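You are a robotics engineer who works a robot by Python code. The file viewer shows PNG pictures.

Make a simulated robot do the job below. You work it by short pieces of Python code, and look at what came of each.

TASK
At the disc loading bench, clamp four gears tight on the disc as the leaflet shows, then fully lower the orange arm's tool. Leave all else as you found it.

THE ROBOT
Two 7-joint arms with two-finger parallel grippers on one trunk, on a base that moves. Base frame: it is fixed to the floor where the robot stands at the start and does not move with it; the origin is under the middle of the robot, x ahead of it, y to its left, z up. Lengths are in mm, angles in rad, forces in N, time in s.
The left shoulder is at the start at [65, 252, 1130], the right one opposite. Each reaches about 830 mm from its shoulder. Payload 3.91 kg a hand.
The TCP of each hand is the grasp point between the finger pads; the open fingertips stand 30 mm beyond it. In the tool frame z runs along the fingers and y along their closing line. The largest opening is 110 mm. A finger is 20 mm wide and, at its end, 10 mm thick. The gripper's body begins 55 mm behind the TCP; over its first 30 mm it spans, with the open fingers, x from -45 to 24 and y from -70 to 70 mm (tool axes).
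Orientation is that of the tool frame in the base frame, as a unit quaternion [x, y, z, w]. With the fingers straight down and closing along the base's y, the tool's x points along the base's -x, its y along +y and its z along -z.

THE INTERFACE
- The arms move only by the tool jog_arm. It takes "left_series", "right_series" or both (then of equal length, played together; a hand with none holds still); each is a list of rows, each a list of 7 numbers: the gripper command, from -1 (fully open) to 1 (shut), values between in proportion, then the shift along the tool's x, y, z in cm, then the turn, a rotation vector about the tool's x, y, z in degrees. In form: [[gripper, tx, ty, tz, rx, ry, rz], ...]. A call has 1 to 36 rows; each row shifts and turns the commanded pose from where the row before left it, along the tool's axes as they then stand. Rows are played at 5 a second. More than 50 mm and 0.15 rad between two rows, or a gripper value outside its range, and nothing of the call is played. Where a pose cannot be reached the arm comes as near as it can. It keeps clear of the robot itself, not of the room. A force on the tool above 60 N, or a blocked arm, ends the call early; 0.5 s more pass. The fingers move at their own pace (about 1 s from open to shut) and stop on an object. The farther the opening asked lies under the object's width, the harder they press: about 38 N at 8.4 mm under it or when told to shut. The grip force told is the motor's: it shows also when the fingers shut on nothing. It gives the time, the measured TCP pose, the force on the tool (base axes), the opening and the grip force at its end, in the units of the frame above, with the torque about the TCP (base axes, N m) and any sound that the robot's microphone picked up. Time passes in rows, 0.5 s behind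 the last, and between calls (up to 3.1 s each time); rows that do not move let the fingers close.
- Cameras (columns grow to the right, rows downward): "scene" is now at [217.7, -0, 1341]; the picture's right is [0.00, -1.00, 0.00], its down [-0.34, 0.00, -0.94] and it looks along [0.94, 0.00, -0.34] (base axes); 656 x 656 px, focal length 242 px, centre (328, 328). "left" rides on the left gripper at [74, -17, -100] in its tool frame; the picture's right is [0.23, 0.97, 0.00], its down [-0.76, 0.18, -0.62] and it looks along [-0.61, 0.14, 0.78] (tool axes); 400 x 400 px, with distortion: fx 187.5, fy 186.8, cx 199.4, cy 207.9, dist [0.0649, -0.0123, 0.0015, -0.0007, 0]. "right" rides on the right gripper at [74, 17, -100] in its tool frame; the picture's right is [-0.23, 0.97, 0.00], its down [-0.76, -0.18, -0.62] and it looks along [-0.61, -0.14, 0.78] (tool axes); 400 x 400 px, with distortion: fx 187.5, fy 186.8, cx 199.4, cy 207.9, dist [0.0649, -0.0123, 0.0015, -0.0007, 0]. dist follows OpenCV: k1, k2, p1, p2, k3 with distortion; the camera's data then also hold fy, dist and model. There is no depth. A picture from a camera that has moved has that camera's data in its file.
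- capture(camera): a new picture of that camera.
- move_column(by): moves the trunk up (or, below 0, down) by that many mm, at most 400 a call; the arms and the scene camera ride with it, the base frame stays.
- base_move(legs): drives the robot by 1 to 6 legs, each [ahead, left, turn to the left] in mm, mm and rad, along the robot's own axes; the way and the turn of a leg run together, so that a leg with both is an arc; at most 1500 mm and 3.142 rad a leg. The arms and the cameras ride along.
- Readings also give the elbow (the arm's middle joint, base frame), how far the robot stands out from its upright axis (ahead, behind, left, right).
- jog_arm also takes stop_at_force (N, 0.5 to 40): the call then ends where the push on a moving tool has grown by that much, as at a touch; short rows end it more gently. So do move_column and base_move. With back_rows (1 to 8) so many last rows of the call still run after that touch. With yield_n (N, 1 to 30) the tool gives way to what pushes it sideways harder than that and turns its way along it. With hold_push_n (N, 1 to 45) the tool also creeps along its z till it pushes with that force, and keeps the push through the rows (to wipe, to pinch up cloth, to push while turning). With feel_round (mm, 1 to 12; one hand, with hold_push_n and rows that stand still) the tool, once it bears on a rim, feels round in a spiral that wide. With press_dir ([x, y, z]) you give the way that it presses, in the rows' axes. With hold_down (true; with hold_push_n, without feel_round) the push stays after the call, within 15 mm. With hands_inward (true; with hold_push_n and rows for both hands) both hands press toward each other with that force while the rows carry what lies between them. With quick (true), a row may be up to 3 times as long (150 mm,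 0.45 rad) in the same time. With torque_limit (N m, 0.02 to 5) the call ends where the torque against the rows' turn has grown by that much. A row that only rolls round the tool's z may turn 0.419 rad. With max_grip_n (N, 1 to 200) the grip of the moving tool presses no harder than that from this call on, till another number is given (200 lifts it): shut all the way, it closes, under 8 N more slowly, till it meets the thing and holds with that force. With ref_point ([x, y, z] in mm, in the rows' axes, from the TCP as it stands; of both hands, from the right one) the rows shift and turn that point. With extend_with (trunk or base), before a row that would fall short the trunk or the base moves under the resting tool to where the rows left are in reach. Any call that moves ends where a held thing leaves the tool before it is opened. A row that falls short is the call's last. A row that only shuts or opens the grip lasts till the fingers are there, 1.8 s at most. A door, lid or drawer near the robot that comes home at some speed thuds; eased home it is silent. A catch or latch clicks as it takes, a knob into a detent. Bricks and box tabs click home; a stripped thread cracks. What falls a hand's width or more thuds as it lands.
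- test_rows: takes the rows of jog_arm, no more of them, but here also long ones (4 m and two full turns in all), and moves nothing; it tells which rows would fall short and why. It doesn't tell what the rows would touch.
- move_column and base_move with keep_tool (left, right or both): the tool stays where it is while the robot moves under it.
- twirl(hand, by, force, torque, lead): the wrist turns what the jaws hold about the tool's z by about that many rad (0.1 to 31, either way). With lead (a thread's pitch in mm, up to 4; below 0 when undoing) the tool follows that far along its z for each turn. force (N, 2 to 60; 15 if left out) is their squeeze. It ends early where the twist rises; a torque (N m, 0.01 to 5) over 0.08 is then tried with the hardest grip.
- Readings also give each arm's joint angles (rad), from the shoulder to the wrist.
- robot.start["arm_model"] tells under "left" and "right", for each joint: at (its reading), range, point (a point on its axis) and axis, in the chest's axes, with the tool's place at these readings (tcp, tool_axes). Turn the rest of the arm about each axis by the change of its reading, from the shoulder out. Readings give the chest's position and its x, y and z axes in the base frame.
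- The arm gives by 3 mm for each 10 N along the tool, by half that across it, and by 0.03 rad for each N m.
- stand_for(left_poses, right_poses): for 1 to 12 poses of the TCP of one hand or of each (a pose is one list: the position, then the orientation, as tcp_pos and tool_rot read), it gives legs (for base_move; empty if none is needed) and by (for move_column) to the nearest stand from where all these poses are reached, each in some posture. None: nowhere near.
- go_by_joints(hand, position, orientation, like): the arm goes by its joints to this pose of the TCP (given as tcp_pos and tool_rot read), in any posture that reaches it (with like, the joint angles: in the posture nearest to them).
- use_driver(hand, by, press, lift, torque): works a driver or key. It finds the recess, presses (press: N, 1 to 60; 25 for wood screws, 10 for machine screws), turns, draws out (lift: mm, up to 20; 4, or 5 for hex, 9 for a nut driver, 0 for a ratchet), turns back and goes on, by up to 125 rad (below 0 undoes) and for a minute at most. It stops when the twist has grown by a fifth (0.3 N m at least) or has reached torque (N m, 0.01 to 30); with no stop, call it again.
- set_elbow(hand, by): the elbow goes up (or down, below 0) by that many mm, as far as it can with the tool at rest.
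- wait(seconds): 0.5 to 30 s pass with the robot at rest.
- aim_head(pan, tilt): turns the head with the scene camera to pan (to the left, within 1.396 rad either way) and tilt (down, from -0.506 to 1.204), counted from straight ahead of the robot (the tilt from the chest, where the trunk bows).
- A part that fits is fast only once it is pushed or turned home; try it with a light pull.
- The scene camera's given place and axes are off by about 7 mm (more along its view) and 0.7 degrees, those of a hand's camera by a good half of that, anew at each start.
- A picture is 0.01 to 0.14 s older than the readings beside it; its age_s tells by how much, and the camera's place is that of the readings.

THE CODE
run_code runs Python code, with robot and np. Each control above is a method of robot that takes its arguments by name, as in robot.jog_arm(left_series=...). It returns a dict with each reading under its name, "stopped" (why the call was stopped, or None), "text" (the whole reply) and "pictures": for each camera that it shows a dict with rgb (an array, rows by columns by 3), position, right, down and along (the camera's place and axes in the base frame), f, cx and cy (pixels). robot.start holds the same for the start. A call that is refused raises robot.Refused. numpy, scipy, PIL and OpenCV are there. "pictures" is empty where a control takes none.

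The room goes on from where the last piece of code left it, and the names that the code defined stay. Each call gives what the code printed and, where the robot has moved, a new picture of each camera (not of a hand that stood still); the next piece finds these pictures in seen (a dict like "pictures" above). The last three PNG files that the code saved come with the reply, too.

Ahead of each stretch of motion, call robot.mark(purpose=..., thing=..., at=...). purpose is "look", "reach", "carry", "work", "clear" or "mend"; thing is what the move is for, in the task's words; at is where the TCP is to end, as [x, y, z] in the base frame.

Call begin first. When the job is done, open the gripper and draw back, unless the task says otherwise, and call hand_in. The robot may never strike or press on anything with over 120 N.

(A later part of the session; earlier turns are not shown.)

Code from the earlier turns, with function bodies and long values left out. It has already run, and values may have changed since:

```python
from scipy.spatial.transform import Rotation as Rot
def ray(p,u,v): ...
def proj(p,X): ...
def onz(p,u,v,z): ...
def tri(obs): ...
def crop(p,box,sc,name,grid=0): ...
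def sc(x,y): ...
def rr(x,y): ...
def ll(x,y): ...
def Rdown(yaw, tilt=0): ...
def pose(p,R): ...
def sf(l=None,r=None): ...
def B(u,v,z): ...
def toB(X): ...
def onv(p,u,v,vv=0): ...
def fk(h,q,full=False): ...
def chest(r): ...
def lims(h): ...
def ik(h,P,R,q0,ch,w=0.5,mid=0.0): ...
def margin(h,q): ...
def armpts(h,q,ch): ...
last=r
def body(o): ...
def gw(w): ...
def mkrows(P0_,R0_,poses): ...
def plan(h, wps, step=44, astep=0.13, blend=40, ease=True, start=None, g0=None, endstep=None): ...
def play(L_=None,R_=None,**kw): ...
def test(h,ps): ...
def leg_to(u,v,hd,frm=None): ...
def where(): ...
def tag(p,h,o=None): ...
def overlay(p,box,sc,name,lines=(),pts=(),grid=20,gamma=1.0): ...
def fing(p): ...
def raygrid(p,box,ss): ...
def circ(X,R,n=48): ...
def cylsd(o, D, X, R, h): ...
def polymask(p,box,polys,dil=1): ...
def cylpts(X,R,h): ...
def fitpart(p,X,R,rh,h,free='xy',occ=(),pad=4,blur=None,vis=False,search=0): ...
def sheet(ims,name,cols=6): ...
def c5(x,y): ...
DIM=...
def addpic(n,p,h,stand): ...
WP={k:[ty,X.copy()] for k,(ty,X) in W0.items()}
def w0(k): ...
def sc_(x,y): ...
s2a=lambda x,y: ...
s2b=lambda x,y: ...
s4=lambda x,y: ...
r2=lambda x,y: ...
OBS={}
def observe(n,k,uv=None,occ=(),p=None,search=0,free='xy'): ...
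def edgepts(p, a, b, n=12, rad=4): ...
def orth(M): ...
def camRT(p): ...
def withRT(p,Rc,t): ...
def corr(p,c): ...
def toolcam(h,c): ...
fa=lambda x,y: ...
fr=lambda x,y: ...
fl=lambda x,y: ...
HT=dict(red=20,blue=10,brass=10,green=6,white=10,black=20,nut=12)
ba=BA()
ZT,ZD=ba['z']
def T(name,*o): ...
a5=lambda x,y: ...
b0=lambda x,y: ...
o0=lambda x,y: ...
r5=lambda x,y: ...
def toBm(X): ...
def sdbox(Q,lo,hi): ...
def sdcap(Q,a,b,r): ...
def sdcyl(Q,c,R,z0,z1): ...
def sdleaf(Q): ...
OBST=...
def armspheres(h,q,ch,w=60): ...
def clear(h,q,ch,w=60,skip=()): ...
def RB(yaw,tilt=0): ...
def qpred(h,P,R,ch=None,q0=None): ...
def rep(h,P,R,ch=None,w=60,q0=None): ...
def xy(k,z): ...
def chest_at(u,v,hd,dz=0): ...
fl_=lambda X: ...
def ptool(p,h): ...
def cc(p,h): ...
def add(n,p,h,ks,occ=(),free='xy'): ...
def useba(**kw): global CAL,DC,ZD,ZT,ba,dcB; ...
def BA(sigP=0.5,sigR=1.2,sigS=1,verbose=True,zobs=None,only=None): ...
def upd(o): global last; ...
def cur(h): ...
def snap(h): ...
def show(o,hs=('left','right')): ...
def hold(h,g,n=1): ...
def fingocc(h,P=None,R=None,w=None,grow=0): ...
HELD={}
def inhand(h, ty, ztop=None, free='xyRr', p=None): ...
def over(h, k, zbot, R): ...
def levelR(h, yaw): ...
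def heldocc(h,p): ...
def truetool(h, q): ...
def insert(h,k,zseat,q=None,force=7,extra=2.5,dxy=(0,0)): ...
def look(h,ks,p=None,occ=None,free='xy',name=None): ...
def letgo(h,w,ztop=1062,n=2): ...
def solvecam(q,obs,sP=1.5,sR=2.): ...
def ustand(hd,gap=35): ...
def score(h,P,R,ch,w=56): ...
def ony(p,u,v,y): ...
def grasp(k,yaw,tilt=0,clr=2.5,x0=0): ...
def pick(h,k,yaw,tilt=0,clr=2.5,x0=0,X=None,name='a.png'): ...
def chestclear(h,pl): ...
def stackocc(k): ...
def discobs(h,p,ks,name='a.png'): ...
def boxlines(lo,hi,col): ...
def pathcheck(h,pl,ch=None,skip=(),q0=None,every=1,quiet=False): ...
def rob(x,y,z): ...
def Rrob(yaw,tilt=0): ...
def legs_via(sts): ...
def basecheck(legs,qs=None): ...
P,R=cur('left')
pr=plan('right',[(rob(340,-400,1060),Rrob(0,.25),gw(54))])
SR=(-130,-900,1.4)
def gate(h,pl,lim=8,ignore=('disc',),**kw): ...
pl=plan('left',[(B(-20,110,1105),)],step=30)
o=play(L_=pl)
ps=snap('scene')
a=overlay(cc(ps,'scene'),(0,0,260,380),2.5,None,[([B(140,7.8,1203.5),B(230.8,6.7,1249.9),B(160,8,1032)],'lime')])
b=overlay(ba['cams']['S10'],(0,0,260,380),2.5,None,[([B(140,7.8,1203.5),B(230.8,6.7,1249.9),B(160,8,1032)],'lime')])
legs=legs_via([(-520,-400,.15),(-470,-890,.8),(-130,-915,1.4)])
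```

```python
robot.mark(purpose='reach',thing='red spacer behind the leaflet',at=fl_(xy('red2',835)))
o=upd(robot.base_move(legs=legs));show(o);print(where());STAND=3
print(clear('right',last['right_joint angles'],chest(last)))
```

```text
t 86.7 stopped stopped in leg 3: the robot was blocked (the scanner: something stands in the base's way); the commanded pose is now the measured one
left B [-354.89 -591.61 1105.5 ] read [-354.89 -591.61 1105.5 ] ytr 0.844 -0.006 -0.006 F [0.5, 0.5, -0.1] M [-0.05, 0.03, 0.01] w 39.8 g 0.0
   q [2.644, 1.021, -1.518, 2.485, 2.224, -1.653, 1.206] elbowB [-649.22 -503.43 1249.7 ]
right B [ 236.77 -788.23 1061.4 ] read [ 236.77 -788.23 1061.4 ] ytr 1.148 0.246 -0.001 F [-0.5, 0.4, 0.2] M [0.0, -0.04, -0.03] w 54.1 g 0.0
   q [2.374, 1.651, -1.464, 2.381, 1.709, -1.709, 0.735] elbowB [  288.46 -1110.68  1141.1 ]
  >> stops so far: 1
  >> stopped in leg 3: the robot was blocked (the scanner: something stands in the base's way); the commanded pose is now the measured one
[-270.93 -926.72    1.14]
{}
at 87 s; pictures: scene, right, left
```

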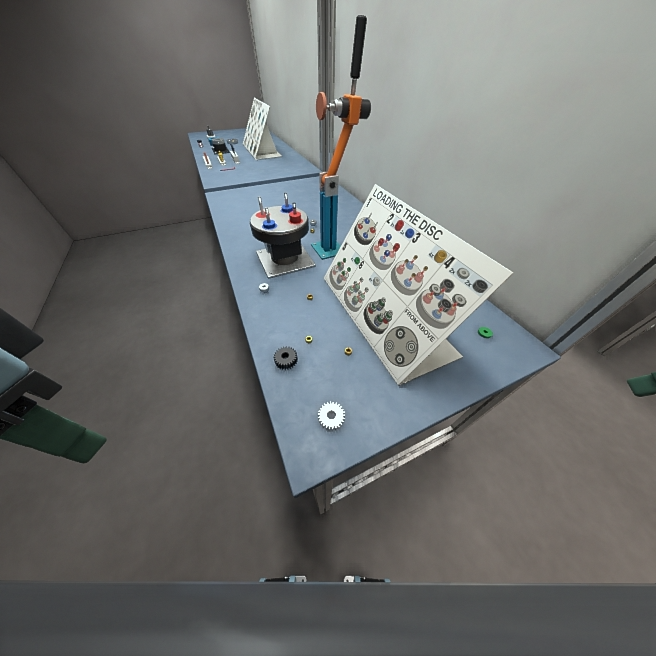

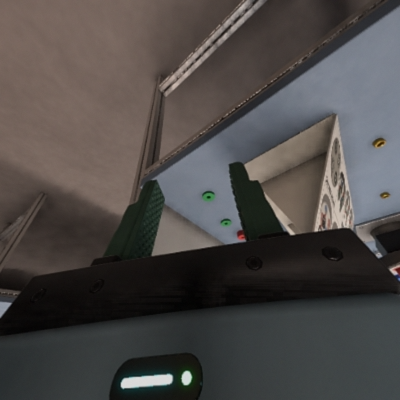

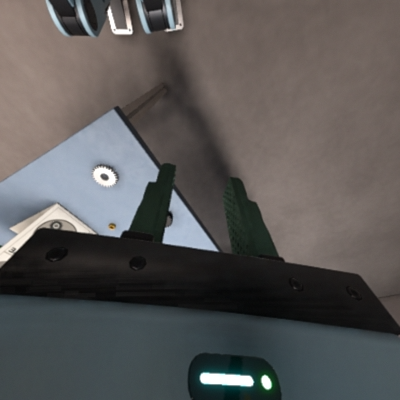

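```python
ps=snap('scene');pr11=snap('right');cS=cc(ps,'scene');cR=cc(pr11,'right')
overlay(cR,(130,90,400,260),5,'a.png',gamma=.7);overlay(cS,(230,160,570,440),4,'b.png',gamma=.8)
print('g3',toB(onz(cR,208.5,196.5,809)),toB(onz(cS,485.5,331.5,809)),'g4',toB(onz(cR,225.5,223,809)),'red',toB(onz(cR,242,237,821)))
print(tri([(cR,163,92),(cS,450,437)]))
print(o['text'][-600:])
```

```text
g3 [ 369.71 -536.23  809.  ] [ 369.62 -538.77  809.  ] g4 [ 402.59 -391.69  809.  ] red [ 397.26 -289.89  821.  ]
(array([1212.66, -844.78,  144.03]), [array([-0.7, -4.4]), array([-0.1, -4. ])])
3]
right_width: 54.1
right_gripper_force: 0.0
right_joint angles: [2.374, 1.651, -1.464, 2.381, 1.709, -1.709, 0.735]
right_elbow: [1089.7, -1335.1, 1141.1]
trunk travel left (down, up): [-399.0, 115.0]
robot x, y, heading: [509.1, -1236.8, 1.293]
stands out: [367.0, 291.0, 585.0, 654.0]
chest position: [521.9, -1193.7, 1145.4]
chest axes: [[0.2456, 0.8577, -0.4517], [-0.9614, 0.2753, 0.0], [0.1243, 0.4342, 0.8922]]
head pan, tilt: [0.002, 0.852]
stops so far: 1
stopped in leg 3: the robot was blocked (the scanner: something stands in the base's way); the commanded pose is now the measured one
at 87 s; pictures: a.png, b.png
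```

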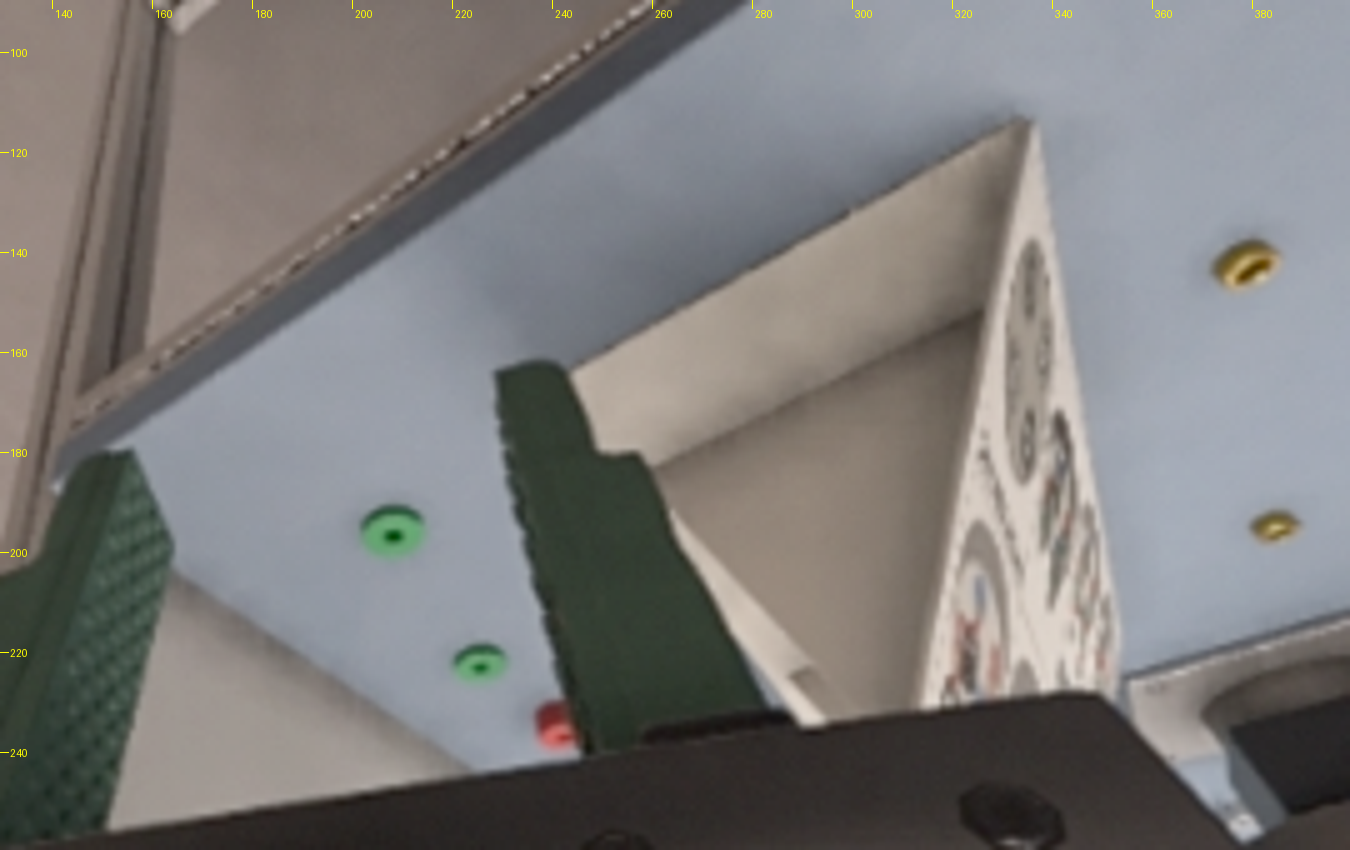

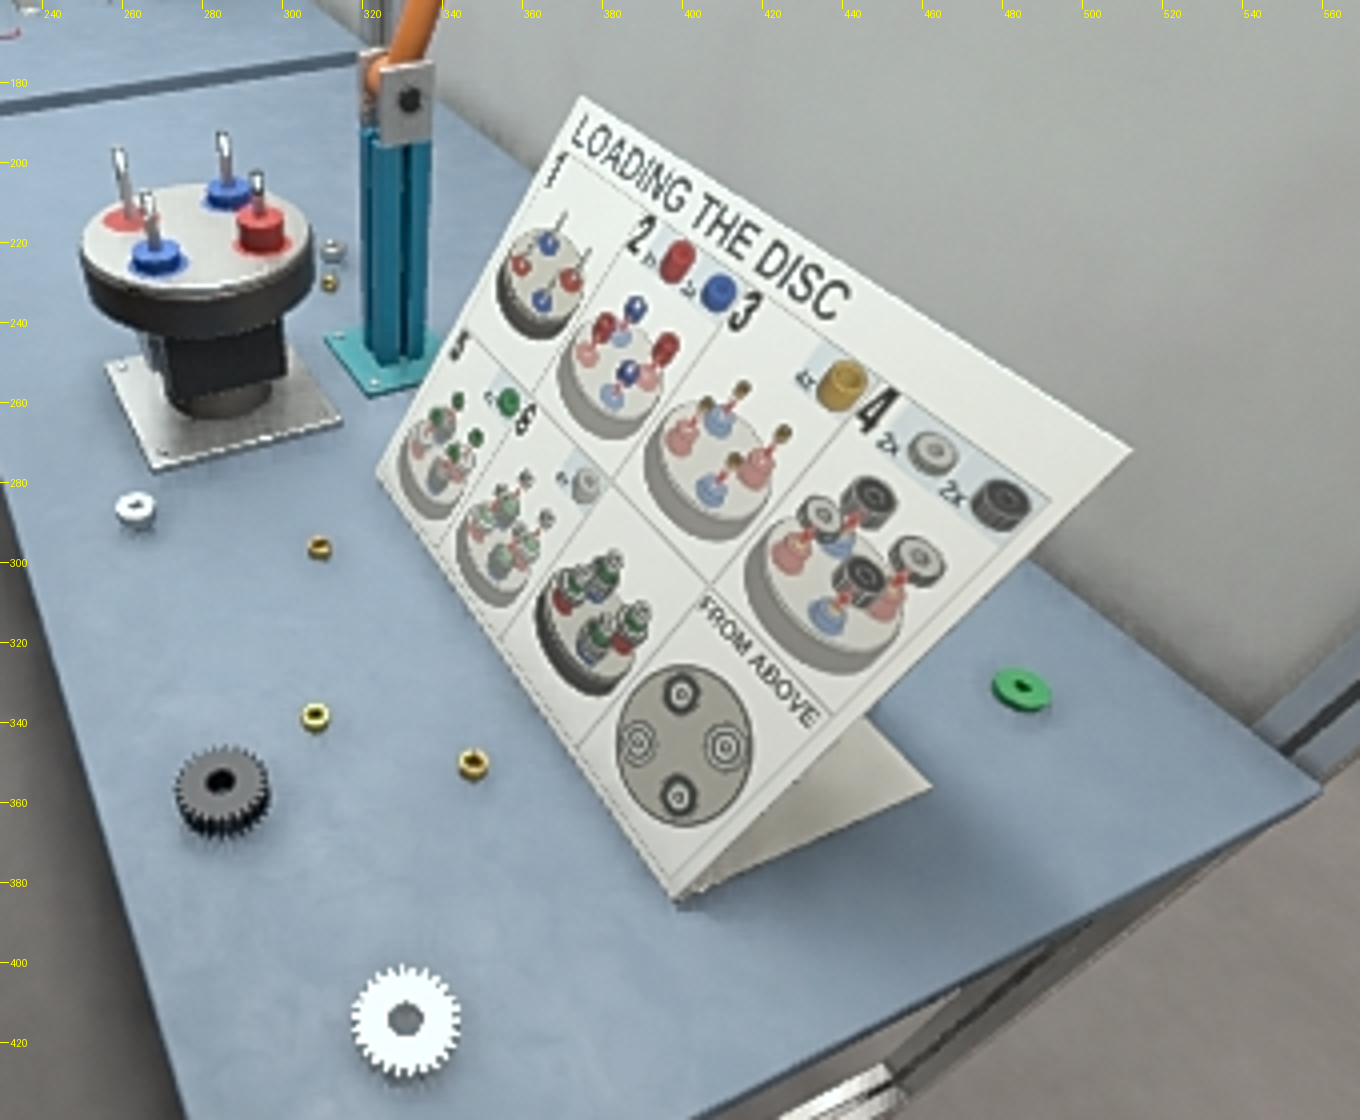

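```python
WP['g3']=['green',onz(cR,208.5,196.5,ZT+6.5)];WP['g4']=['green',onz(cR,225.5,223,ZT+6.5)]
def sdleaf(Q):
    P_=Q[:,[0,2]];T_=np.array([(68,802),(264,802),(224,1068.)]);d=np.full(len(Q),1e9);ins=np.ones(len(Q),bool)
    for i in range(3):
        a,e=T_[i],T_[(i+1)%3]-T_[i];t=np.clip((P_-a)@e/(e@e),0,1);d=np.minimum(d,np.linalg.norm(P_-a-t[:,None]*e,axis=1));ins&=(e[0]*(P_-a)[:,1]-e[1]*(P_-a)[:,0])>0
    d=np.where(ins,-d,d);dv=np.maximum(-572-Q[:,1],Q[:,1]+149);D_=np.stack([d,dv],-1);return np.linalg.norm(np.maximum(D_,0),axis=1)+np.minimum(D_.max(1),0)
OBST['leaf']=sdleaf
print('TR',toB(onv(cS,230+1133/4-.5,160+450/4-.5,-567)),toB(tri([(cS,230+1133/4-.5,160+450/4-.5),(ba['cams']['S10'],400.5,189)])[0]))
SR=(-125,-978,1.62);ch=chest_at(*SR,dz=5)
for k,opts in(('red2',((1.0,.3),(1.0,.38),(.7,.35))),('g4',((.8,.1),(.5,.1),(1.2,.15))),('g3',((1.2,0),(.6,0),(1.57,0)))):
    for yw,tl in opts: rep('right',*grasp(k,yw,tl,2),ch,52)
legs=legs_via([(-235,-978,1.32),SR]);print(legs);basecheck(legs)
```

```text
TR [ 229.79 -567.   1058.69] [ 217.38 -572.1  1065.08]
right [ 390.75 -299.    835.94] err 0.0 [ 1.68  0.8  -1.18  0.79  1.14 -1.22  0.61] marg 0.76 elbow [ 331.79 -651.31 1055.23] {'wall': (27, 'hand'), 'leaf': (46, 'hand')}
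right [ 389.69 -300.65  835.89] err 0.0 [ 1.64  0.86 -1.19  0.93  1.08 -1.17  0.71] marg 0.84 elbow [ 346.95 -666.16 1051.45] {'wall': (31, 'hand'), 'leaf': (41, 'hand')}
right [ 388.08 -298.28  835.93] err 0.0 [ 1.7   0.78 -1.23  0.81  1.04 -1.26  0.99] marg 0.75 elbow [ 325.37 -645.91 1055.74] {'wall': (41, 'hand'), 'leaf': (19, 'hand')}
right [ 400.9  -393.3   835.17] err 0.0 [ 1.68  1.07 -1.34  1.15  1.37 -1.35  0.9 ] marg 0.65 elbow [ 392.69 -711.28 1075.54] {'wall': (13, 'hand'), 'post': (47, 'up'), 'leaf': (57, 'hand')}
right [ 400.44 -392.68  835.17] err 0.0 [ 1.7   1.05 -1.37  1.13  1.36 -1.37  1.2 ] marg 0.63 elbow [ 389.12 -705.94 1076.66] {'wall': (23, 'hand'), 'post': (48, 'up'), 'leaf': (44, 'hand')}
right [ 401.31 -395.06  835.48] err 0.0 [ 1.62  1.12 -1.28  1.22  1.36 -1.29  0.52] marg 0.71 elbow [ 401.85 -726.1  1072.58] {'wall': (10, 'hand'), 'post': (41, 'fore')}
right [ 369.81 -536.05  834.32] err 0.0 [ 1.35  1.45 -1.14  1.77  1.44 -1.33  0.73] marg 0.68 elbow [ 447.33 -824.62 1101.9 ] {'wall': (25, 'fore'), 'post': (24, 'fore'), 'leaf': (45, 'hand')}
right [ 369.81 -536.05  834.32] err 0.0 [ 1.35  1.45 -1.14  1.77  1.44 -1.33  1.33] marg 0.68 elbow [ 447.33 -824.63 1101.81] {'wall': (25, 'fore'), 'post': (24, 'fore'), 'leaf': (27, 'hand')}
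right [ 369.81 -536.05  834.32] err 0.0 [ 1.35  1.45 -1.14  1.77  1.44 -1.33  0.36] marg 0.68 elbow [ 447.34 -824.63 1101.91] {'wall': (25, 'fore'), 'post': (24, 'fore'), 'leaf': (45, 'hand')}
[[-36.44695484887525, -51.01515419381563, 0.17700000000000005], [11.110448005482748, -109.85316464812144, 0.30000000000000004]]
base path {'leg': 107, 'top': 226, 'rightleaf': 36}
at 87 s; pictures: none, as the robot has not moved
```

```python
robot.mark(purpose='reach',thing='parts behind the leaflet',at=fl_(xy('g3',835)))
o=upd(robot.base_move(legs=legs));show(o,['right']);print(where())
print(clear('right',last['right_joint angles'],chest(last)))
pr12=snap('right');cR=cc(pr12,'right');overlay(cR,(40,40,360,280),4,'a.png',gamma=.7)
```

```text
t 89.3 stopped None
right B [ 261.11 -620.49 1060.3 ] read [ 261.11 -620.49 1060.3 ] ytr 1.626 0.248 0.000 F [-0.3, 0.4, -0.3] M [-0.04, 0.01, 0.03] w 54.1 g 0.2
   q [2.374, 1.651, -1.464, 2.381, 1.709, -1.709, 0.735] elbowB [ 454.92 -885.93 1140.3 ]
  >> stops so far: 1
[-127.75 -973.74    1.62]
{'leaf': (34, 'fing')}
at 89 s; pictures: scene, right, left, a.png
```

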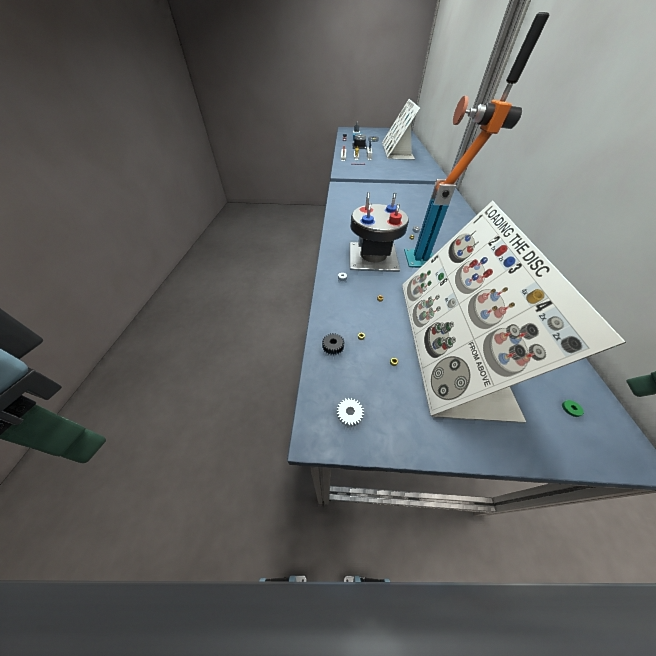

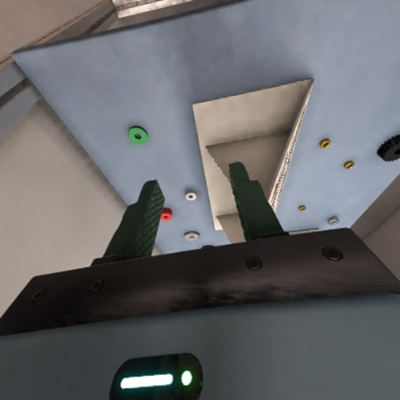

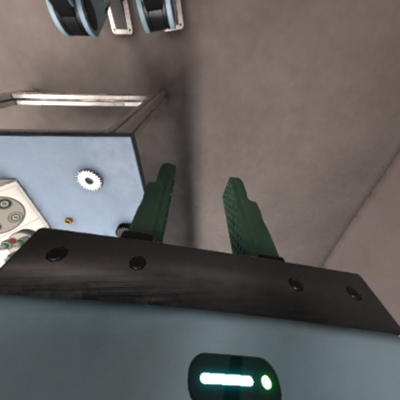

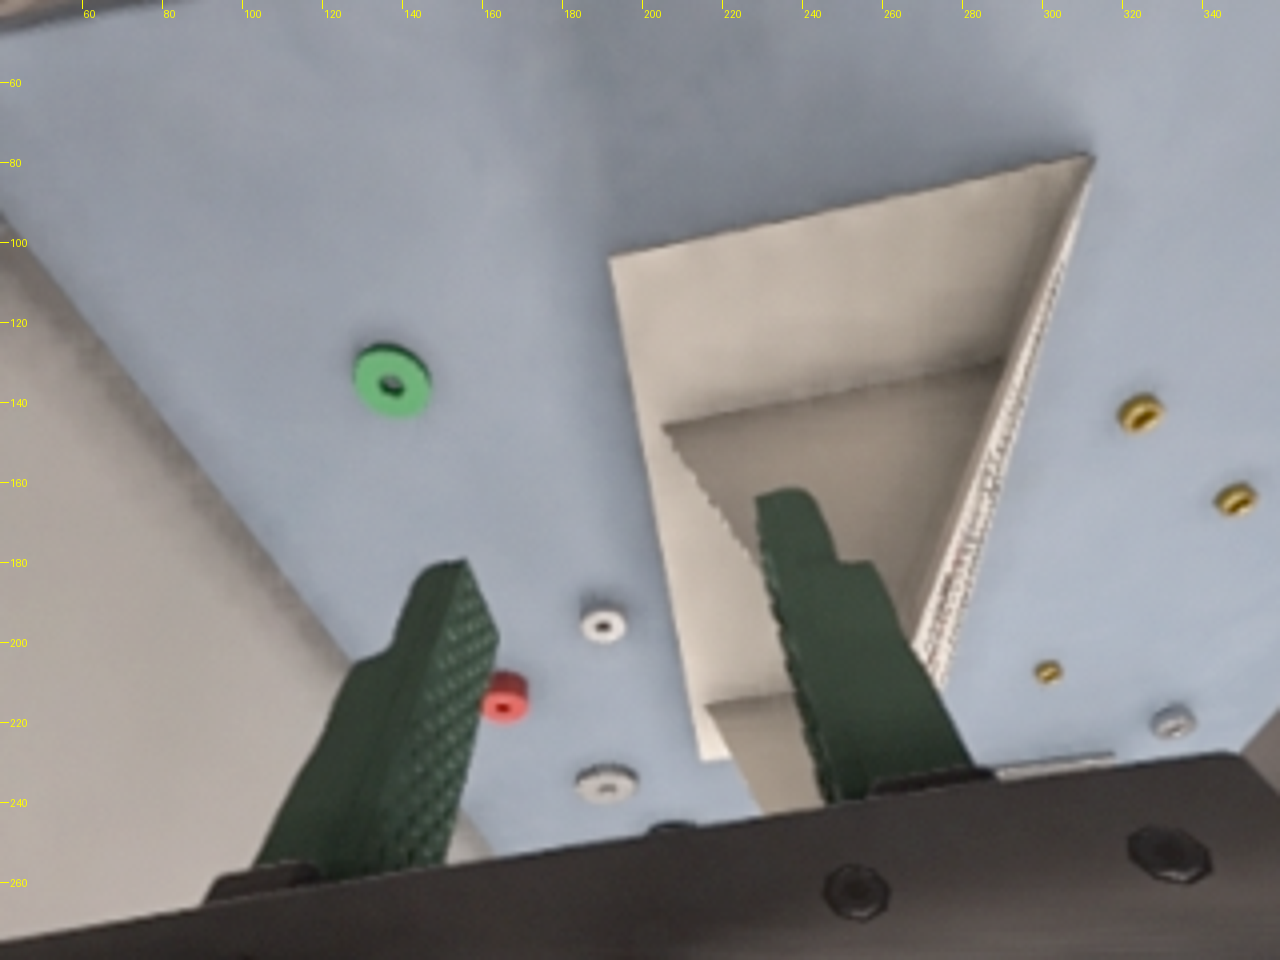

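```python
HT['nut']=14;DIM['nut']=(14.8,5.4,14);HT['green']=6.5
WP['nut4']=['nut',onz(cR,190.3,196,ZT+14.4)]
ims=add('R11',pr11,'right',['g3','g4','brass3','brass4'])
ims+=add('R12',pr12,'right',['g3','nut4','red2','white2','brass3','brass4','brass1'],occ=fingocc('right'))
ims+=add('S12',snap('scene'),'scene',['g3','whiteR','blackR','brass3','brass4','brass1','nutR'])
sheet(ims,'a.png',9);useba(sigP=.8,only=('R11','R12','S12'))
for k in('g3','g4','nut4','red2','white2','whiteR'): print(k,toB(WP[k][1]))
c12=ba['cams']['R12'];f12=lambda x,y:(40+x/4-.5,40+y/4-.5)
print('foot',toB(onz(c12,*f12(608,259),805)),toB(onz(c12,*f12(700,760),805)),'gussets',toB(onz(c12,*f12(662,427),805)),toB(onz(c12,*f12(706,705),805)))
```

```text
R11 g3 moved [1.32 0.54 0.  ] [17.5   5.5   6.    3.32]
R11 g4 moved [-0.06  0.83  0.  ] [17.5   5.5   6.    3.62]
R11 brass3 moved [-1.31  0.15  0.  ] [ 8.5   5.6  10.    8.52]
Traceback (most recent call last):
  File "code29", line 9, in add
    f=observe(n,k,p=q,occ=occ,free=free);ims.append(f['im']);print(n,k,'moved',f['X']-WP[k][1],np.round([f['R'],f['r'],f['h'],f['rms']],2))
  File "code21", line 29, in observe
    f=fitpart(p,Xg,R_,rh,h,free+('R' if ty=='patch' and 'R' not in free else ''),occ,vis=110,search=search)
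  File "code20", line 37, in fitpart
    ss=2;D=raygrid(p,box,ss);I=p['rgb'][box[1]:box[3],box[0]:box[2]].astype(float);Hh,W=I.shape[:2]
           ~~~~~~~^^^^^^^^^^
  File "code20", line 11, in raygrid
    xy=cv2.undistortPointsIter(np.stack([uu,vv],-1).reshape(-1,1,2),K,np.array(p['dist'],float),None,None,(3,20,1e-9)).reshape(uu.shape+(2,))
       ~~~~~~~~~~~~~~~~~~~~~~~^^^^^^^^^^^^^^^^^^^^^^^^^^^^^^^^^^^^^^^^^^^^^^^^^^^^^^^^^^^^^^^^^^^^^^^^^^^^^^^^^^^^^^^^
cv2.error: OpenCV(4.12.0) /io/opencv/modules/calib3d/src/undistort.dispatch.cpp:347: error: (-215:Assertion failed) CV_IS_MAT(_src) && CV_IS_MAT(_dst) && (_src->rows == 1 || _src->cols == 1) && (_dst->rows == 1 || _dst->cols == 1) && _src->cols + _src->rows - 1 == _dst->rows + _dst->cols - 1 && (CV_MAT_TYPE(_src->type) == CV_32FC2 || CV_MAT_TYPE(_src->type) == CV_64FC2) && (CV_MAT_TYPE(_dst->type) == CV_32FC2 || CV_MAT_TYPE(_dst->type) == CV_64FC2) in function 'cvUndistortPointsInternal'
at 89 s; pictures: none, as the robot has not moved
```

```python
ims=add('R11',pr11,'right',['g3','g4','brass3','brass1'])
ims+=add('R12',pr12,'right',['g3','nut4','red2','white2','brass3','brass4','brass1'],occ=fingocc('right'))
ims+=add('S12',snap('scene'),'scene',['g3','whiteR','blackR','brass3','brass4','brass1','nutR'])
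sheet(ims,'a.png',9);useba(sigP=.8,only=('R11','R12','S12'))
for k in('g3','g4','nut4','red2','white2','whiteR'): print(k,toB(WP[k][1]))
c12=ba['cams']['R12'];f12=lambda x,y:(40+x/4-.5,40+y/4-.5)
print('foot',toB(onz(c12,*f12(608,259),805)),toB(onz(c12,*f12(700,760),805)),'gussets',toB(onz(c12,*f12(662,427),805)),toB(onz(c12,*f12(706,705),805)))
```

```text
R11 g3 moved [1.32 0.54 0.  ] [17.5   5.5   6.    3.32]
R11 g4 moved [-0.06  0.83  0.  ] [17.5   5.5   6.    3.62]
R11 brass3 moved [-1.31  0.15  0.  ] [ 8.5   5.6  10.    8.52]
R11 brass1 moved [-2.09  2.26  0.  ] [ 8.5   5.6  10.    7.19]
R12 g3 moved [ 1.75 -0.24  0.  ] [17.5   5.5   6.    6.03]
R12 nut4 moved [-0.03  0.85  0.  ] [14.8   5.4  14.    8.35]
R12 red2 moved [0.24 1.05 0.  ] [17.7   5.5  20.    5.62]
R12 white2 moved [0.27 1.01 0.  ] [27.    9.   10.    5.59]
R12 brass3 moved [-0.94 -1.23  0.  ] [ 8.5   5.6  10.    9.08]
R12 brass4 moved [-1.58 -1.04  0.  ] [ 8.5   5.6  10.   10.46]
R12 brass1 moved [-1.7   0.62  0.  ] [ 8.5   5.6  10.    6.83]
S12 g3 moved [ 0.65 -2.01  0.  ] [17.5   5.5   6.    6.54]
S12 whiteR moved [-0.83 -2.22  0.  ] [27.    9.   10.   27.23]
S12 blackR moved [-1.21 -0.35  0.  ] [27.    9.   20.   12.98]
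S12 brass3 moved [-0.53 -2.15  0.  ] [ 8.5   5.6  10.   10.17]
S12 brass4 moved [-0.74 -1.72  0.  ] [ 8.5   5.6  10.    9.67]
S12 brass1 moved [-0.73 -1.78  0.  ] [ 8.5   5.6  10.    9.17]
S12 nutR moved [-0.95 -1.1   0.  ] [14.8   5.4  14.   12.07]
scene [ 3.39 -4.03  9.63 -5.68  3.22 -5.09] +- [0.53 0.69 0.75 0.79 0.88 0.8 ]
left [-1.89 -1.09  2.41  0.19  5.58  3.27] +- [0.19 0.43 0.72 1.22 1.08 0.91]
right [ 3.68 -0.88  2.27  3.43  3.82  2.2 ] +- [0.21 0.45 0.7  0.99 0.91 0.86]
z [801.85 951.89] +- [0.81 0.76]
fg [ 0.11 -0.43  1.09] +- [0.64 0.11 0.21]
ht [-0.29 -0.36 -0.94  0.7   0.07 -0.15  0.96] +- [0.36 0.39 0.31 0.43 0.39 0.4  0.35]
('st', 0) [0.41 0.66 0.95] +- [0.51 0.51 0.63]
('st', 1) [-0. -0. -0.] +- [0.01 0.01 0.01]
('st', 2) [-0.    0.71  0.21] +- [0.53 0.54 0.72]
('st', 3) [0.23 0.69 0.19] +- [0.71 0.73 0.79]
R11 rms px 0.03 [-0.23 -0.36  0.16  0.45 -0.48 -0.54]
R12 rms px 0.07 [ 0.07 -0.41  0.75  0.55 -0.24  0.6 ]
S12 rms px 0.08 [ 0.17 -0.07  0.31  0.04  0.16 -0.66]
g3 [ 371.46 -536.69  809.05]
g4 [ 402.8  -392.37  809.05]
nut4 [ 308.79 -356.95  816.81]
red2 [ 395.18 -292.88  821.55]
white2 [ 349.75 -140.41  811.92]
whiteR [ -95.42 -571.76  811.92]
foot [ 261.78 -570.93  805.  ] [ 265.36 -155.27  805.  ] gussets [ 250.83 -487.29  805.  ] [ 252.34 -235.97  805.  ]
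at 89 s; pictures: a.png
```

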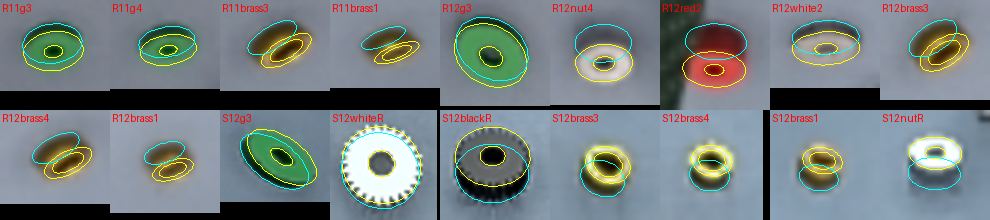

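```python
def sdtri(Q,T_,v0,v1):
    P_=Q[:,[0,2]];T_=np.array(T_,float);d=np.full(len(Q),1e9);ins=np.ones(len(Q),bool)
    for i in range(3):
        a,e=T_[i],T_[(i+1)%3]-T_[i];t=np.clip((P_-a)@e/(e@e),0,1);d=np.minimum(d,np.linalg.norm(P_-a-t[:,None]*e,axis=1));ins&=(e[0]*(P_-a)[:,1]-e[1]*(P_-a)[:,0])>0
    D_=np.stack([np.where(ins,-d,d),np.maximum(v0-Q[:,1],Q[:,1]-v1)],-1);return np.linalg.norm(np.maximum(D_,0),axis=1)+np.minimum(D_.max(1),0)
gus=[(68,802),(253,802),(224,1068.)]
OBST['leaf']=lambda Q:np.minimum.reduce([sdtri(Q,[(66,802),(78,802),(225,1068.)],-574,-149),sdtri(Q,gus,-492,-480),sdtri(Q,gus,-242,-230),sdbox(Q,(68,-574,800),(265,-149,806))])
Pg,Rg=grasp('g3',1.3,0,1.5)
pr=plan('right',[(B(350,-630,985),RB(1.45,.1),gw(52)),(Pg+[0,0,75],Rg),(Pg+[0,0,30],)],blend=40,step=38)
gate('right',pr,lim=15)
robot.mark(purpose='reach',thing='green washer behind the leaflet',at=fl_(Pg))
o=play(R_=pr);show(o,['right']);print(clear('right',last['right_joint angles'],chest(last)))
fd=look('right',['g3'],name='a.png',free='xyRr')
```

```text
right rows 10 ikerr 0.0 marg 0.15 {'leaf': (30, 'hand', (294, -624, 1032)), 'wall': (24, 'fore', (371, -536, 887)), 'post': (23, 'fore', (369, -544, 912))}
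t 91.7 stopped None
right B [ 371.76 -534.76  860.8 ] read [ 371.76 -534.76  860.8 ] ytr 1.305 -0.000 0.000 F [0.4, 0.3, 0.4] M [-0.02, -0.01, -0.01] w 51.9 g 0.1
   q [1.951, 1.478, -1.73, 1.775, 1.511, -1.33, 0.623] elbowB [ 445.73 -824.26 1126.2 ]
  >> stops so far: 1
{'wall': (25, 'fore'), 'post': (24, 'fore'), 'leaf': (67, 'hand')}
right g3 B [ 371.45 -536.79  809.05] moved [-0.  -0.1  0. ] [17.21  5.91  6.    9.07]
at 92 s; pictures: scene, right, a.png
```

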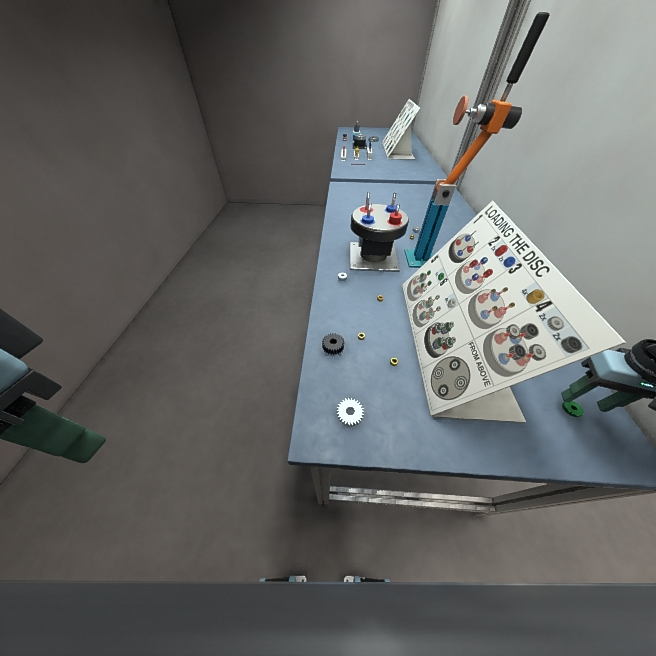

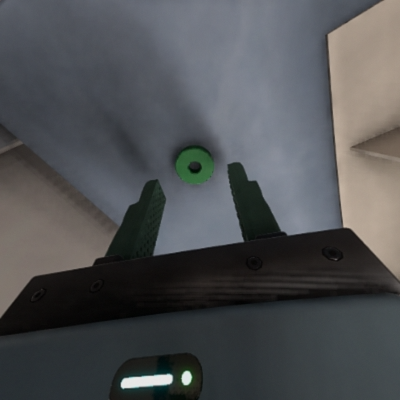

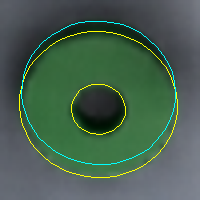

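```python
DIM['green']=(17.3,5.7,6.5)
o=pick('right','g3',1.3,0,1.5,0,fd['g3'])
```

```text
t 94.0 stopped None
right B [ 371.96 -536.81  833.4 ] read [ 371.96 -536.81  833.3 ] ytr 1.295 -0.000 0.000 F [-0.3, -0.2, 0.7] M [-0.01, 0.01, -0.03] w 32.5 g 37.9
   q [1.894, 1.461, -1.752, 1.758, 1.492, -1.253, 0.637] elbowB [ 443.99 -822.38 1121.1 ]
  >> stops so far: 1
right green top in tool [ 0.75 -0.39 24.61] [17.9   6.5   6.5  11.77]
tcp [ 370.25 -536.84  833.66] aim [ 371.45 -536.79  833.35]
at 94 s; pictures: scene, right, a.png
```

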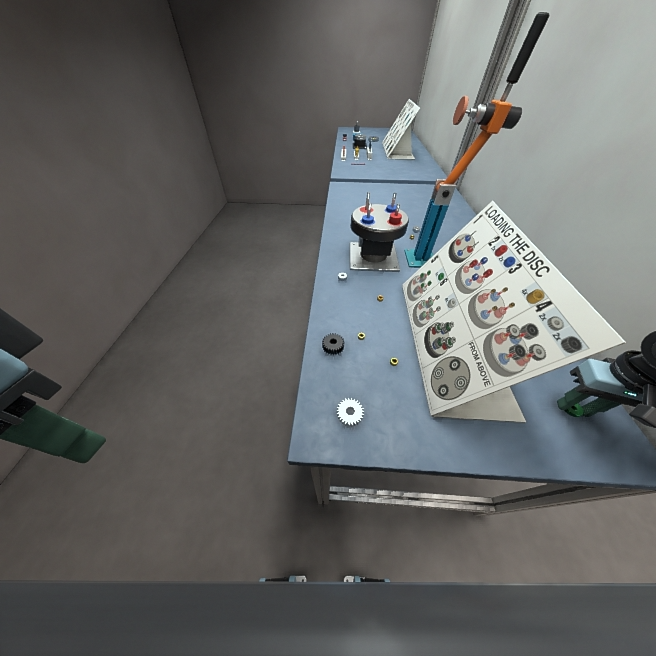

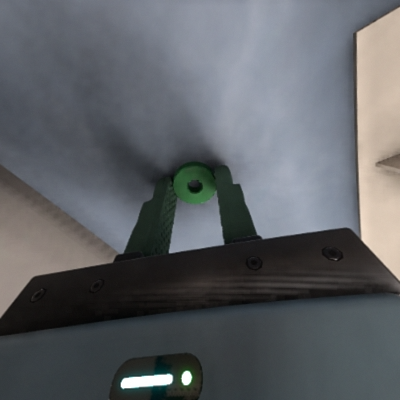

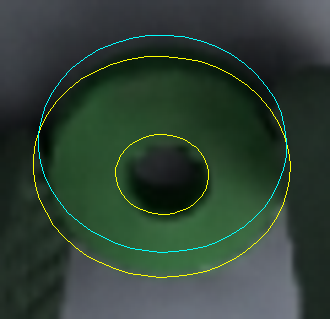

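```python
def tableP(h,u,v,zbot,R):
    hd=HELD[h];return B(u,v,zbot)-R.apply(hd['top']+hd['axis']*hd['h'])
def setdown(h,k,u,v,R,w):
    key='L_' if h=='left' else 'R_'
    ps=plan(h,[(tableP(h,u,v,ZT-2,R),R)],step=5,ease=False)
    o=play(**{key:ps},stop_at_force=4);show(o,[h])
    P,R_=cur(h);hd=HELD[h];b=P+R_.apply(hd['top']+hd['axis']*hd['h']);print('bottom',toB(b))
    if abs(b[2]-ZT)>3.5: raise RuntimeError('not on the bench')
    o=play(**{key:hold(h,gw(w))});HELD.pop(h)
    for n in [n for (n,kk) in OBS if kk==k]:
        OBS[(n,k+'_old')]=OBS.pop((n,k));WP[k+'_old']=[WP[k][0],WP[k][1].copy()]
    WP[k][1]=np.r_[b[:2],WP[k][1][2]]
P,R=cur('right');Rs=levelR('right',1.57)
pr=plan('right',[(P+[0,0,45],),(B(350,-675,885),Rs),(B(10,-680,885),),(tableP('right',-5,-535,ZT+40,Rs),),(tableP('right',-5,-535,ZT+9,Rs),)],blend=45)
gate('right',pr,lim=15)
robot.mark(purpose='carry',thing='green washer to the front of the bench',at=fl_(tableP('right',-5,-535,ZT,Rs)))
o=play(R_=pr);show(o,['right']);snap('right')
setdown('right','g3',-5,-535,Rs,52)
```

```text
right rows 19 ikerr 17.5 marg 0.00 {'wall': (25, 'fore', (370, -536, 852)), 'post': (24, 'fore', (370, -536, 852)), 'leaf': (-20, 'fore', (-5, -534, 850))}
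Traceback (most recent call last):
  File "code61", line 16, in <module>
    gate('right',pr,lim=15)
    ~~~~^^^^^^^^^^^^^^^^^^^
  File "code52", line 5, in gate
    if bad or 'every row' not in t: raise RuntimeError(str(bad)+t)
                                    ^^^^^^^^^^^^^^^^^^^^^^^^^^^^^^
RuntimeError: {'leaf': (-20, 'fore', (-5, -534, 850))}right hand would fall short: row 9, 10, 11, 12, 13 (row 9: joint 4 at its end (1 is at the shoulder); short by 40.0 mm and 0.0 rad; another posture of the arm reaches the last pose; with extend_with the robot looks for a place from which the rows are in reach)
at 94 s; pictures: scene
```

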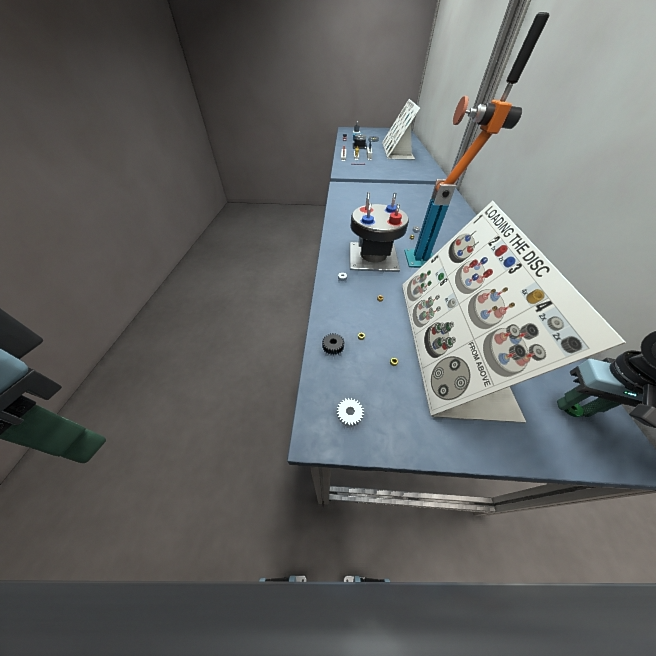

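```python
for u,v in((10,-630),(-50,-635),(-110,-640),(-170,-630),(-170,-560),(-165,-490),(-60,-490),(-20,-570)):
    rep('right',B(u,v,834),RB(1.57),w=52)
for vv,zz in((-650,850),(-645,865),(-655,845)):
    pr=plan('right',[(P+[0,0,25],),(B(330,vv,zz+5),Rs),(B(0,vv,zz),),(B(-100,-635,zz),)],blend=40)
    pathcheck('right',pr);print(test('right',pr))
```

```text
right [  10. -630.  834.] err 0.0 [ 1.81  0.75 -1.74  2.31  1.23 -1.45  1.64] marg 0.20 elbow [ 314.95 -637.04 1071.05] {'leaf': (11, 'fore')}
right [ -50. -635.  834.] err 0.0 [ 1.85  0.54 -1.78  2.23  1.26 -1.44  1.78] marg 0.28 elbow [ 252.46 -600.47 1074.8 ] {'leaf': (-19, 'up')}
right [-110. -640.  834.] err 0.0 [ 1.88  0.34 -1.79  2.12  1.3  -1.42  1.87] marg 0.40 elbow [ 187.9  -579.58 1077.53] {'leaf': (-21, 'up')}
right [-170. -630.  834.] err 0.0 [ 1.88  0.16 -1.77  1.93  1.34 -1.42  1.86] marg 0.56 elbow [ 128.7  -573.06 1076.92] {'leaf': (29, 'up')}
right [-170. -560.  834.] err 0.0 [ 1.88  0.17 -1.73  1.72  1.38 -1.41  1.63] marg 0.58 elbow [ 133.63 -573.03 1077.87] {'leaf': (25, 'up')}
right [-165. -490.  834.] err 0.0 [ 1.87  0.16 -1.68  1.48  1.41 -1.42  1.39] marg 0.56 elbow [ 127.69 -573.28 1075.6 ] {'leaf': (29, 'up')}
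right [ -60. -490.  834.] err 0.0 [ 1.87  0.46 -1.68  1.72  1.39 -1.41  1.33] marg 0.60 elbow [ 226.8  -589.74 1079.34] {'leaf': (-39, 'up')}
right [ -20. -570.  834.] err 0.0 [ 1.85  0.63 -1.72  2.07  1.31 -1.42  1.52] marg 0.44 elbow [ 280.79 -613.84 1077.5 ] {'leaf': (-17, 'fore')}
right rows 16 ikerr 47.1 marg 0.00 {'wall': (25, 'fore', (369, -537, 851)), 'post': (24, 'fore', (369, -537, 851)), 'leaf': (-41, 'up', (-91, -636, 850))}
every row is in reach
right rows 16 ikerr 44.8 marg 0.00 {'wall': (25, 'fore', (369, -537, 851)), 'post': (24, 'fore', (369, -537, 851)), 'leaf': (-41, 'up', (-91, -635, 865))}
every row is in reach
right rows 16 ikerr 47.9 marg 0.00 {'wall': (25, 'fore', (369, -537, 851)), 'post': (24, 'fore', (369, -537, 851)), 'leaf': (-41, 'up', (-91, -636, 845))}
every row is in reach
at 94 s; pictures: scene
```

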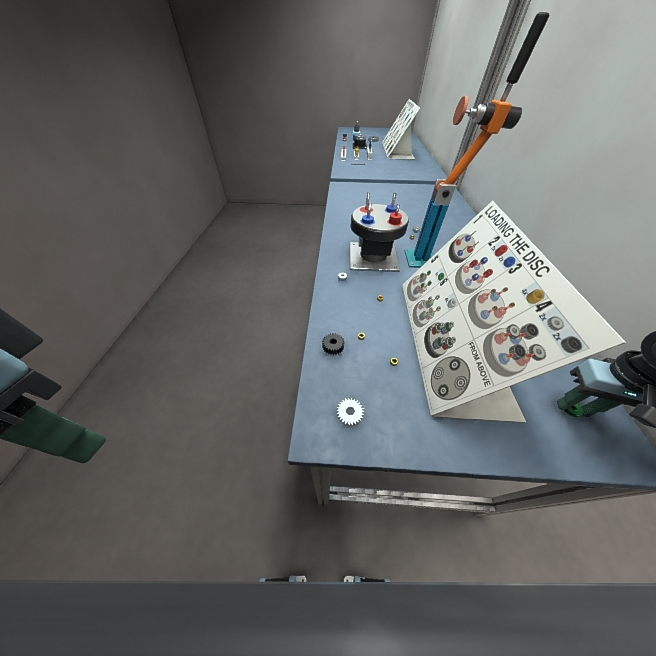

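```python
def arch(u,v,Rs,zt=1045,vv=-640): return [(B(350,-590,950),Rs),(B(220,vv,zt),),(B(-70,vv+15,zt),),(B(u,v,950),)]
for zt,vv in((1045,-640),(1080,-630),(1020,-645)):
    pr=plan('right',[(P+[0,0,45],)]+arch(-168,-515,Rs,zt,vv)+[(tableP('right',-168,-515,ZT+9,Rs),)],blend=60)
    pathcheck('right',pr);print(test('right',pr))
```

```text
right rows 23 ikerr 104.4 marg 0.00 {'wall': (25, 'fore', (370, -536, 852)), 'post': (24, 'fore', (370, -536, 852)), 'leaf': (-8, 'fore', (-168, -514, 841))}
every row is in reach
right rows 24 ikerr 104.4 marg 0.00 {'wall': (25, 'fore', (370, -536, 852)), 'post': (24, 'fore', (370, -536, 852)), 'leaf': (-8, 'fore', (-168, -514, 841))}
every row is in reach
right rows 22 ikerr 104.4 marg 0.00 {'wall': (25, 'fore', (370, -536, 853)), 'post': (24, 'fore', (370, -536, 853)), 'leaf': (-8, 'fore', (-168, -514, 841))}
every row is in reach
at 94 s; pictures: scene
```

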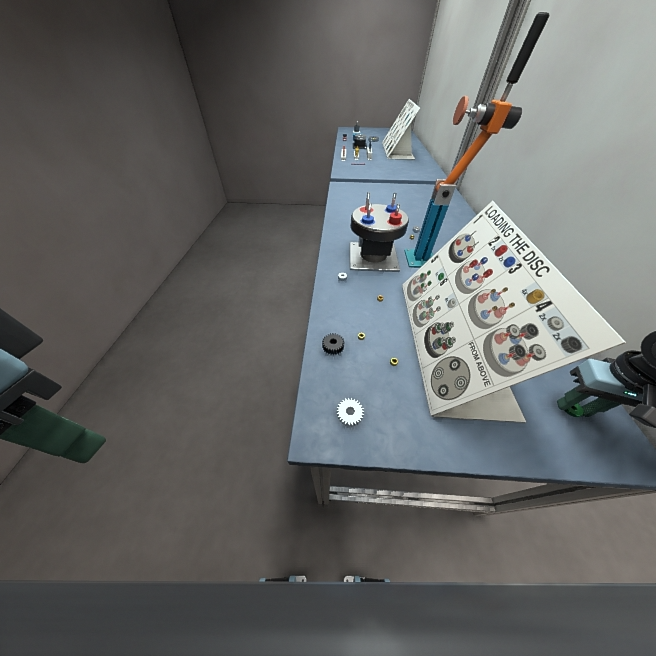

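```python
pr=plan('right',[(P+[0,0,45],)]+arch(-168,-515,Rs)+[(tableP('right',-168,-515,ZT+9,Rs),)],blend=60)
ch=chest(last)
for w_,mid in((0.01,1.0),(1.0,.25),(0.3,1.0)):
    q=np.array(last['right_joint angles']);print(w_,mid)
    for i,(P_,R_,g) in enumerate(pr):
        q,e=ik('right',P_,R_,q,ch,w_,mid)
        if i%2==0: print(' ',toB(P_).round(),q,round(e,1),toB(armpts('right',q,ch)[3]).round(),clear('right',q,ch,35))
```

```text
0.01 1.0
  [ 370. -537.  853.] [ 1.38  1.47 -1.14  1.77  1.46 -1.37  0.63] 0.0 [ 447. -829. 1109.] {'wall': (25, 'fore'), 'post': (24, 'fore'), 'leaf': (66, 'hand')}
  [ 359. -566.  918.] [ 0.55  1.63 -0.22  1.94  1.58 -1.42  0.53] 0.0 [ 452. -857. 1153.] {'wall': (34, 'fore'), 'post': (32, 'fore'), 'leaf': (63, 'hand')}
  [ 317. -603.  974.] [ 0.64  1.92 -0.31  2.15  1.8  -1.29  0.51] 0.0 [ 437. -876. 1244.] {'leaf': (18, 'hand')}
  [ 250. -628. 1022.] [ 0.61  1.97 -0.07  2.32  1.92 -1.36  0.72] 0.0 [ 429. -874. 1266.] {'leaf': (13, 'hand')}
  [ 175. -637. 1044.] [ 0.24  2.    0.45  2.41  2.   -1.39  0.99] 0.0 [ 415. -826. 1278.] {'leaf': (37, 'hand')}
  [  90. -633. 1045.] [-0.22  2.18  0.97  2.4   2.02 -1.35  1.29] 0.0 [ 374. -743. 1288.] {}
  [   5. -629. 1045.] [-0.46  2.43  1.25  2.31  2.01 -1.34  1.53] 0.0 [ 306. -670. 1291.] {}
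  [ -71. -613. 1034.] [-0.82  2.57  1.57  2.2   1.85 -1.49  1.67] 18.7 [ 263. -611. 1219.] {}
  [-124. -565.  993.] [-0.98  2.57  1.57  2.1   1.68 -1.38  1.58] 57.5 [ 263. -601. 1173.] {'leaf': (57, 'up')}
  [-162. -522.  939.] [-1.14  2.57  1.57  2.01  1.5  -1.26  1.49] 89.6 [ 263. -599. 1124.] {'leaf': (14, 'fore')}
  [-168. -514.  870.] [-1.15  2.57  1.4   1.99  1.42 -1.09  1.49] 99.9 [ 263. -600. 1116.] {'leaf': (-2, 'fore')}
  [-168. -514.  842.] [-1.15  2.57  1.33  1.98  1.39 -1.02  1.49] 104.4 [ 263. -600. 1114.] {'leaf': (-8, 'fore')}
1.0 0.25
  [ 370. -537.  853.] [ 1.92  1.48 -1.72  1.77  1.51 -1.31  0.63] 0.0 [ 447. -825. 1124.] {'wall': (25, 'fore'), 'post': (24, 'fore'), 'leaf': (66, 'hand')}
  [ 359. -566.  918.] [ 2.    1.58 -1.62  1.94  1.54 -1.49  0.53] 0.0 [ 453. -859. 1134.] {'wall': (34, 'fore'), 'post': (32, 'fore'), 'leaf': (63, 'hand')}
  [ 317. -603.  974.] [ 2.07  1.64 -1.51  2.15  1.62 -1.65  0.56] 0.0 [ 455. -878. 1138.] {'wall': (67, 'fore'), 'post': (64, 'fore'), 'leaf': (18, 'hand')}
  [ 250. -628. 1022.] [ 2.15  1.56 -1.41  2.32  1.76 -1.77  0.83] 0.0 [ 452. -852. 1145.] {'leaf': (13, 'hand')}
  [ 175. -637. 1044.] [ 2.21  1.35 -1.37  2.41  1.88 -1.79  1.15] 0.0 [ 435. -786. 1159.] {'leaf': (37, 'hand')}
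  [  90. -633. 1045.] [ 2.23  1.05 -1.39  2.4   1.89 -1.73  1.44] 0.0 [ 386. -701. 1178.] {'wall': (52, 'up'), 'post': (50, 'up')}
  [   5. -629. 1045.] [ 2.25  0.74 -1.43  2.31  1.88 -1.67  1.65] 0.0 [ 311. -633. 1196.] {}
  [ -71. -613. 1034.] [ 2.24  0.49 -1.49  2.15  1.82 -1.62  1.72] 0.0 [ 236. -595. 1201.] {}
  [-124. -565.  993.] [ 2.18  0.33 -1.57  1.91  1.71 -1.57  1.63] 0.0 [ 185. -577. 1180.] {'leaf': (61, 'up')}
  [-162. -522.  939.] [ 2.09  0.2  -1.65  1.67  1.61 -1.5   1.52] 0.0 [ 143. -569. 1150.] {'leaf': (58, 'up')}
  [-168. -514.  870.] [ 1.98  0.17 -1.73  1.6   1.51 -1.4   1.49] 0.0 [ 131. -569. 1112.] {'leaf': (45, 'up')}
  [-168. -514.  842.] [ 1.94  0.16 -1.76  1.57  1.47 -1.37  1.48] 0.0 [ 129. -570. 1097.] {'leaf': (39, 'up')}
0.3 1.0
  [ 370. -537.  853.] [ 1.64  1.48 -1.42  1.77  1.48 -1.34  0.63] 0.0 [ 447. -827. 1116.] {'wall': (25, 'fore'), 'post': (24, 'fore'), 'leaf': (66, 'hand')}
  [ 359. -566.  918.] [ 1.47  1.58 -1.09  1.94  1.55 -1.48  0.53] 0.0 [ 453. -859. 1136.] {'wall': (34, 'fore'), 'post': (32, 'fore'), 'leaf': (63, 'hand')}
  [ 317. -603.  974.] [ 0.74  1.83 -0.35  2.15  1.75 -1.38  0.53] 0.0 [ 445. -879. 1217.] {'post': (68, 'fore'), 'leaf': (18, 'hand')}
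  [ 250. -628. 1022.] [ 0.61  1.97 -0.07  2.32  1.92 -1.36  0.72] 0.0 [ 428. -874. 1266.] {'leaf': (13, 'hand')}
  [ 175. -637. 1044.] [ 0.27  2.03  0.42  2.41  2.01 -1.36  0.98] 0.0 [ 412. -829. 1285.] {'leaf': (37, 'hand')}
  [  90. -633. 1045.] [-0.19  2.19  0.94  2.4   2.03 -1.34  1.28] 0.0 [ 372. -745. 1293.] {}
  [   5. -629. 1045.] [-0.45  2.43  1.24  2.31  2.01 -1.34  1.52] 0.0 [ 305. -671. 1293.] {}
  [ -71. -613. 1034.] [-0.82  2.57  1.57  2.2   1.85 -1.49  1.67] 18.7 [ 263. -611. 1219.] {}
  [-124. -565.  993.] [-0.98  2.57  1.57  2.1   1.68 -1.38  1.58] 57.5 [ 263. -601. 1173.] {'leaf': (57, 'up')}
  [-162. -522.  939.] [-1.14  2.57  1.57  2.01  1.5  -1.26  1.49] 89.6 [ 263. -599. 1124.] {'leaf': (14, 'fore')}
  [-168. -514.  870.] [-1.15  2.57  1.4   1.99  1.42 -1.09  1.49] 99.9 [ 263. -600. 1116.] {'leaf': (-2, 'fore')}
  [-168. -514.  842.] [-1.15  2.57  1.33  1.98  1.39 -1.02  1.49] 104.4 [ 263. -600. 1114.] {'leaf': (-8, 'fore')}
at 94 s; pictures: none, as the robot has not moved
```

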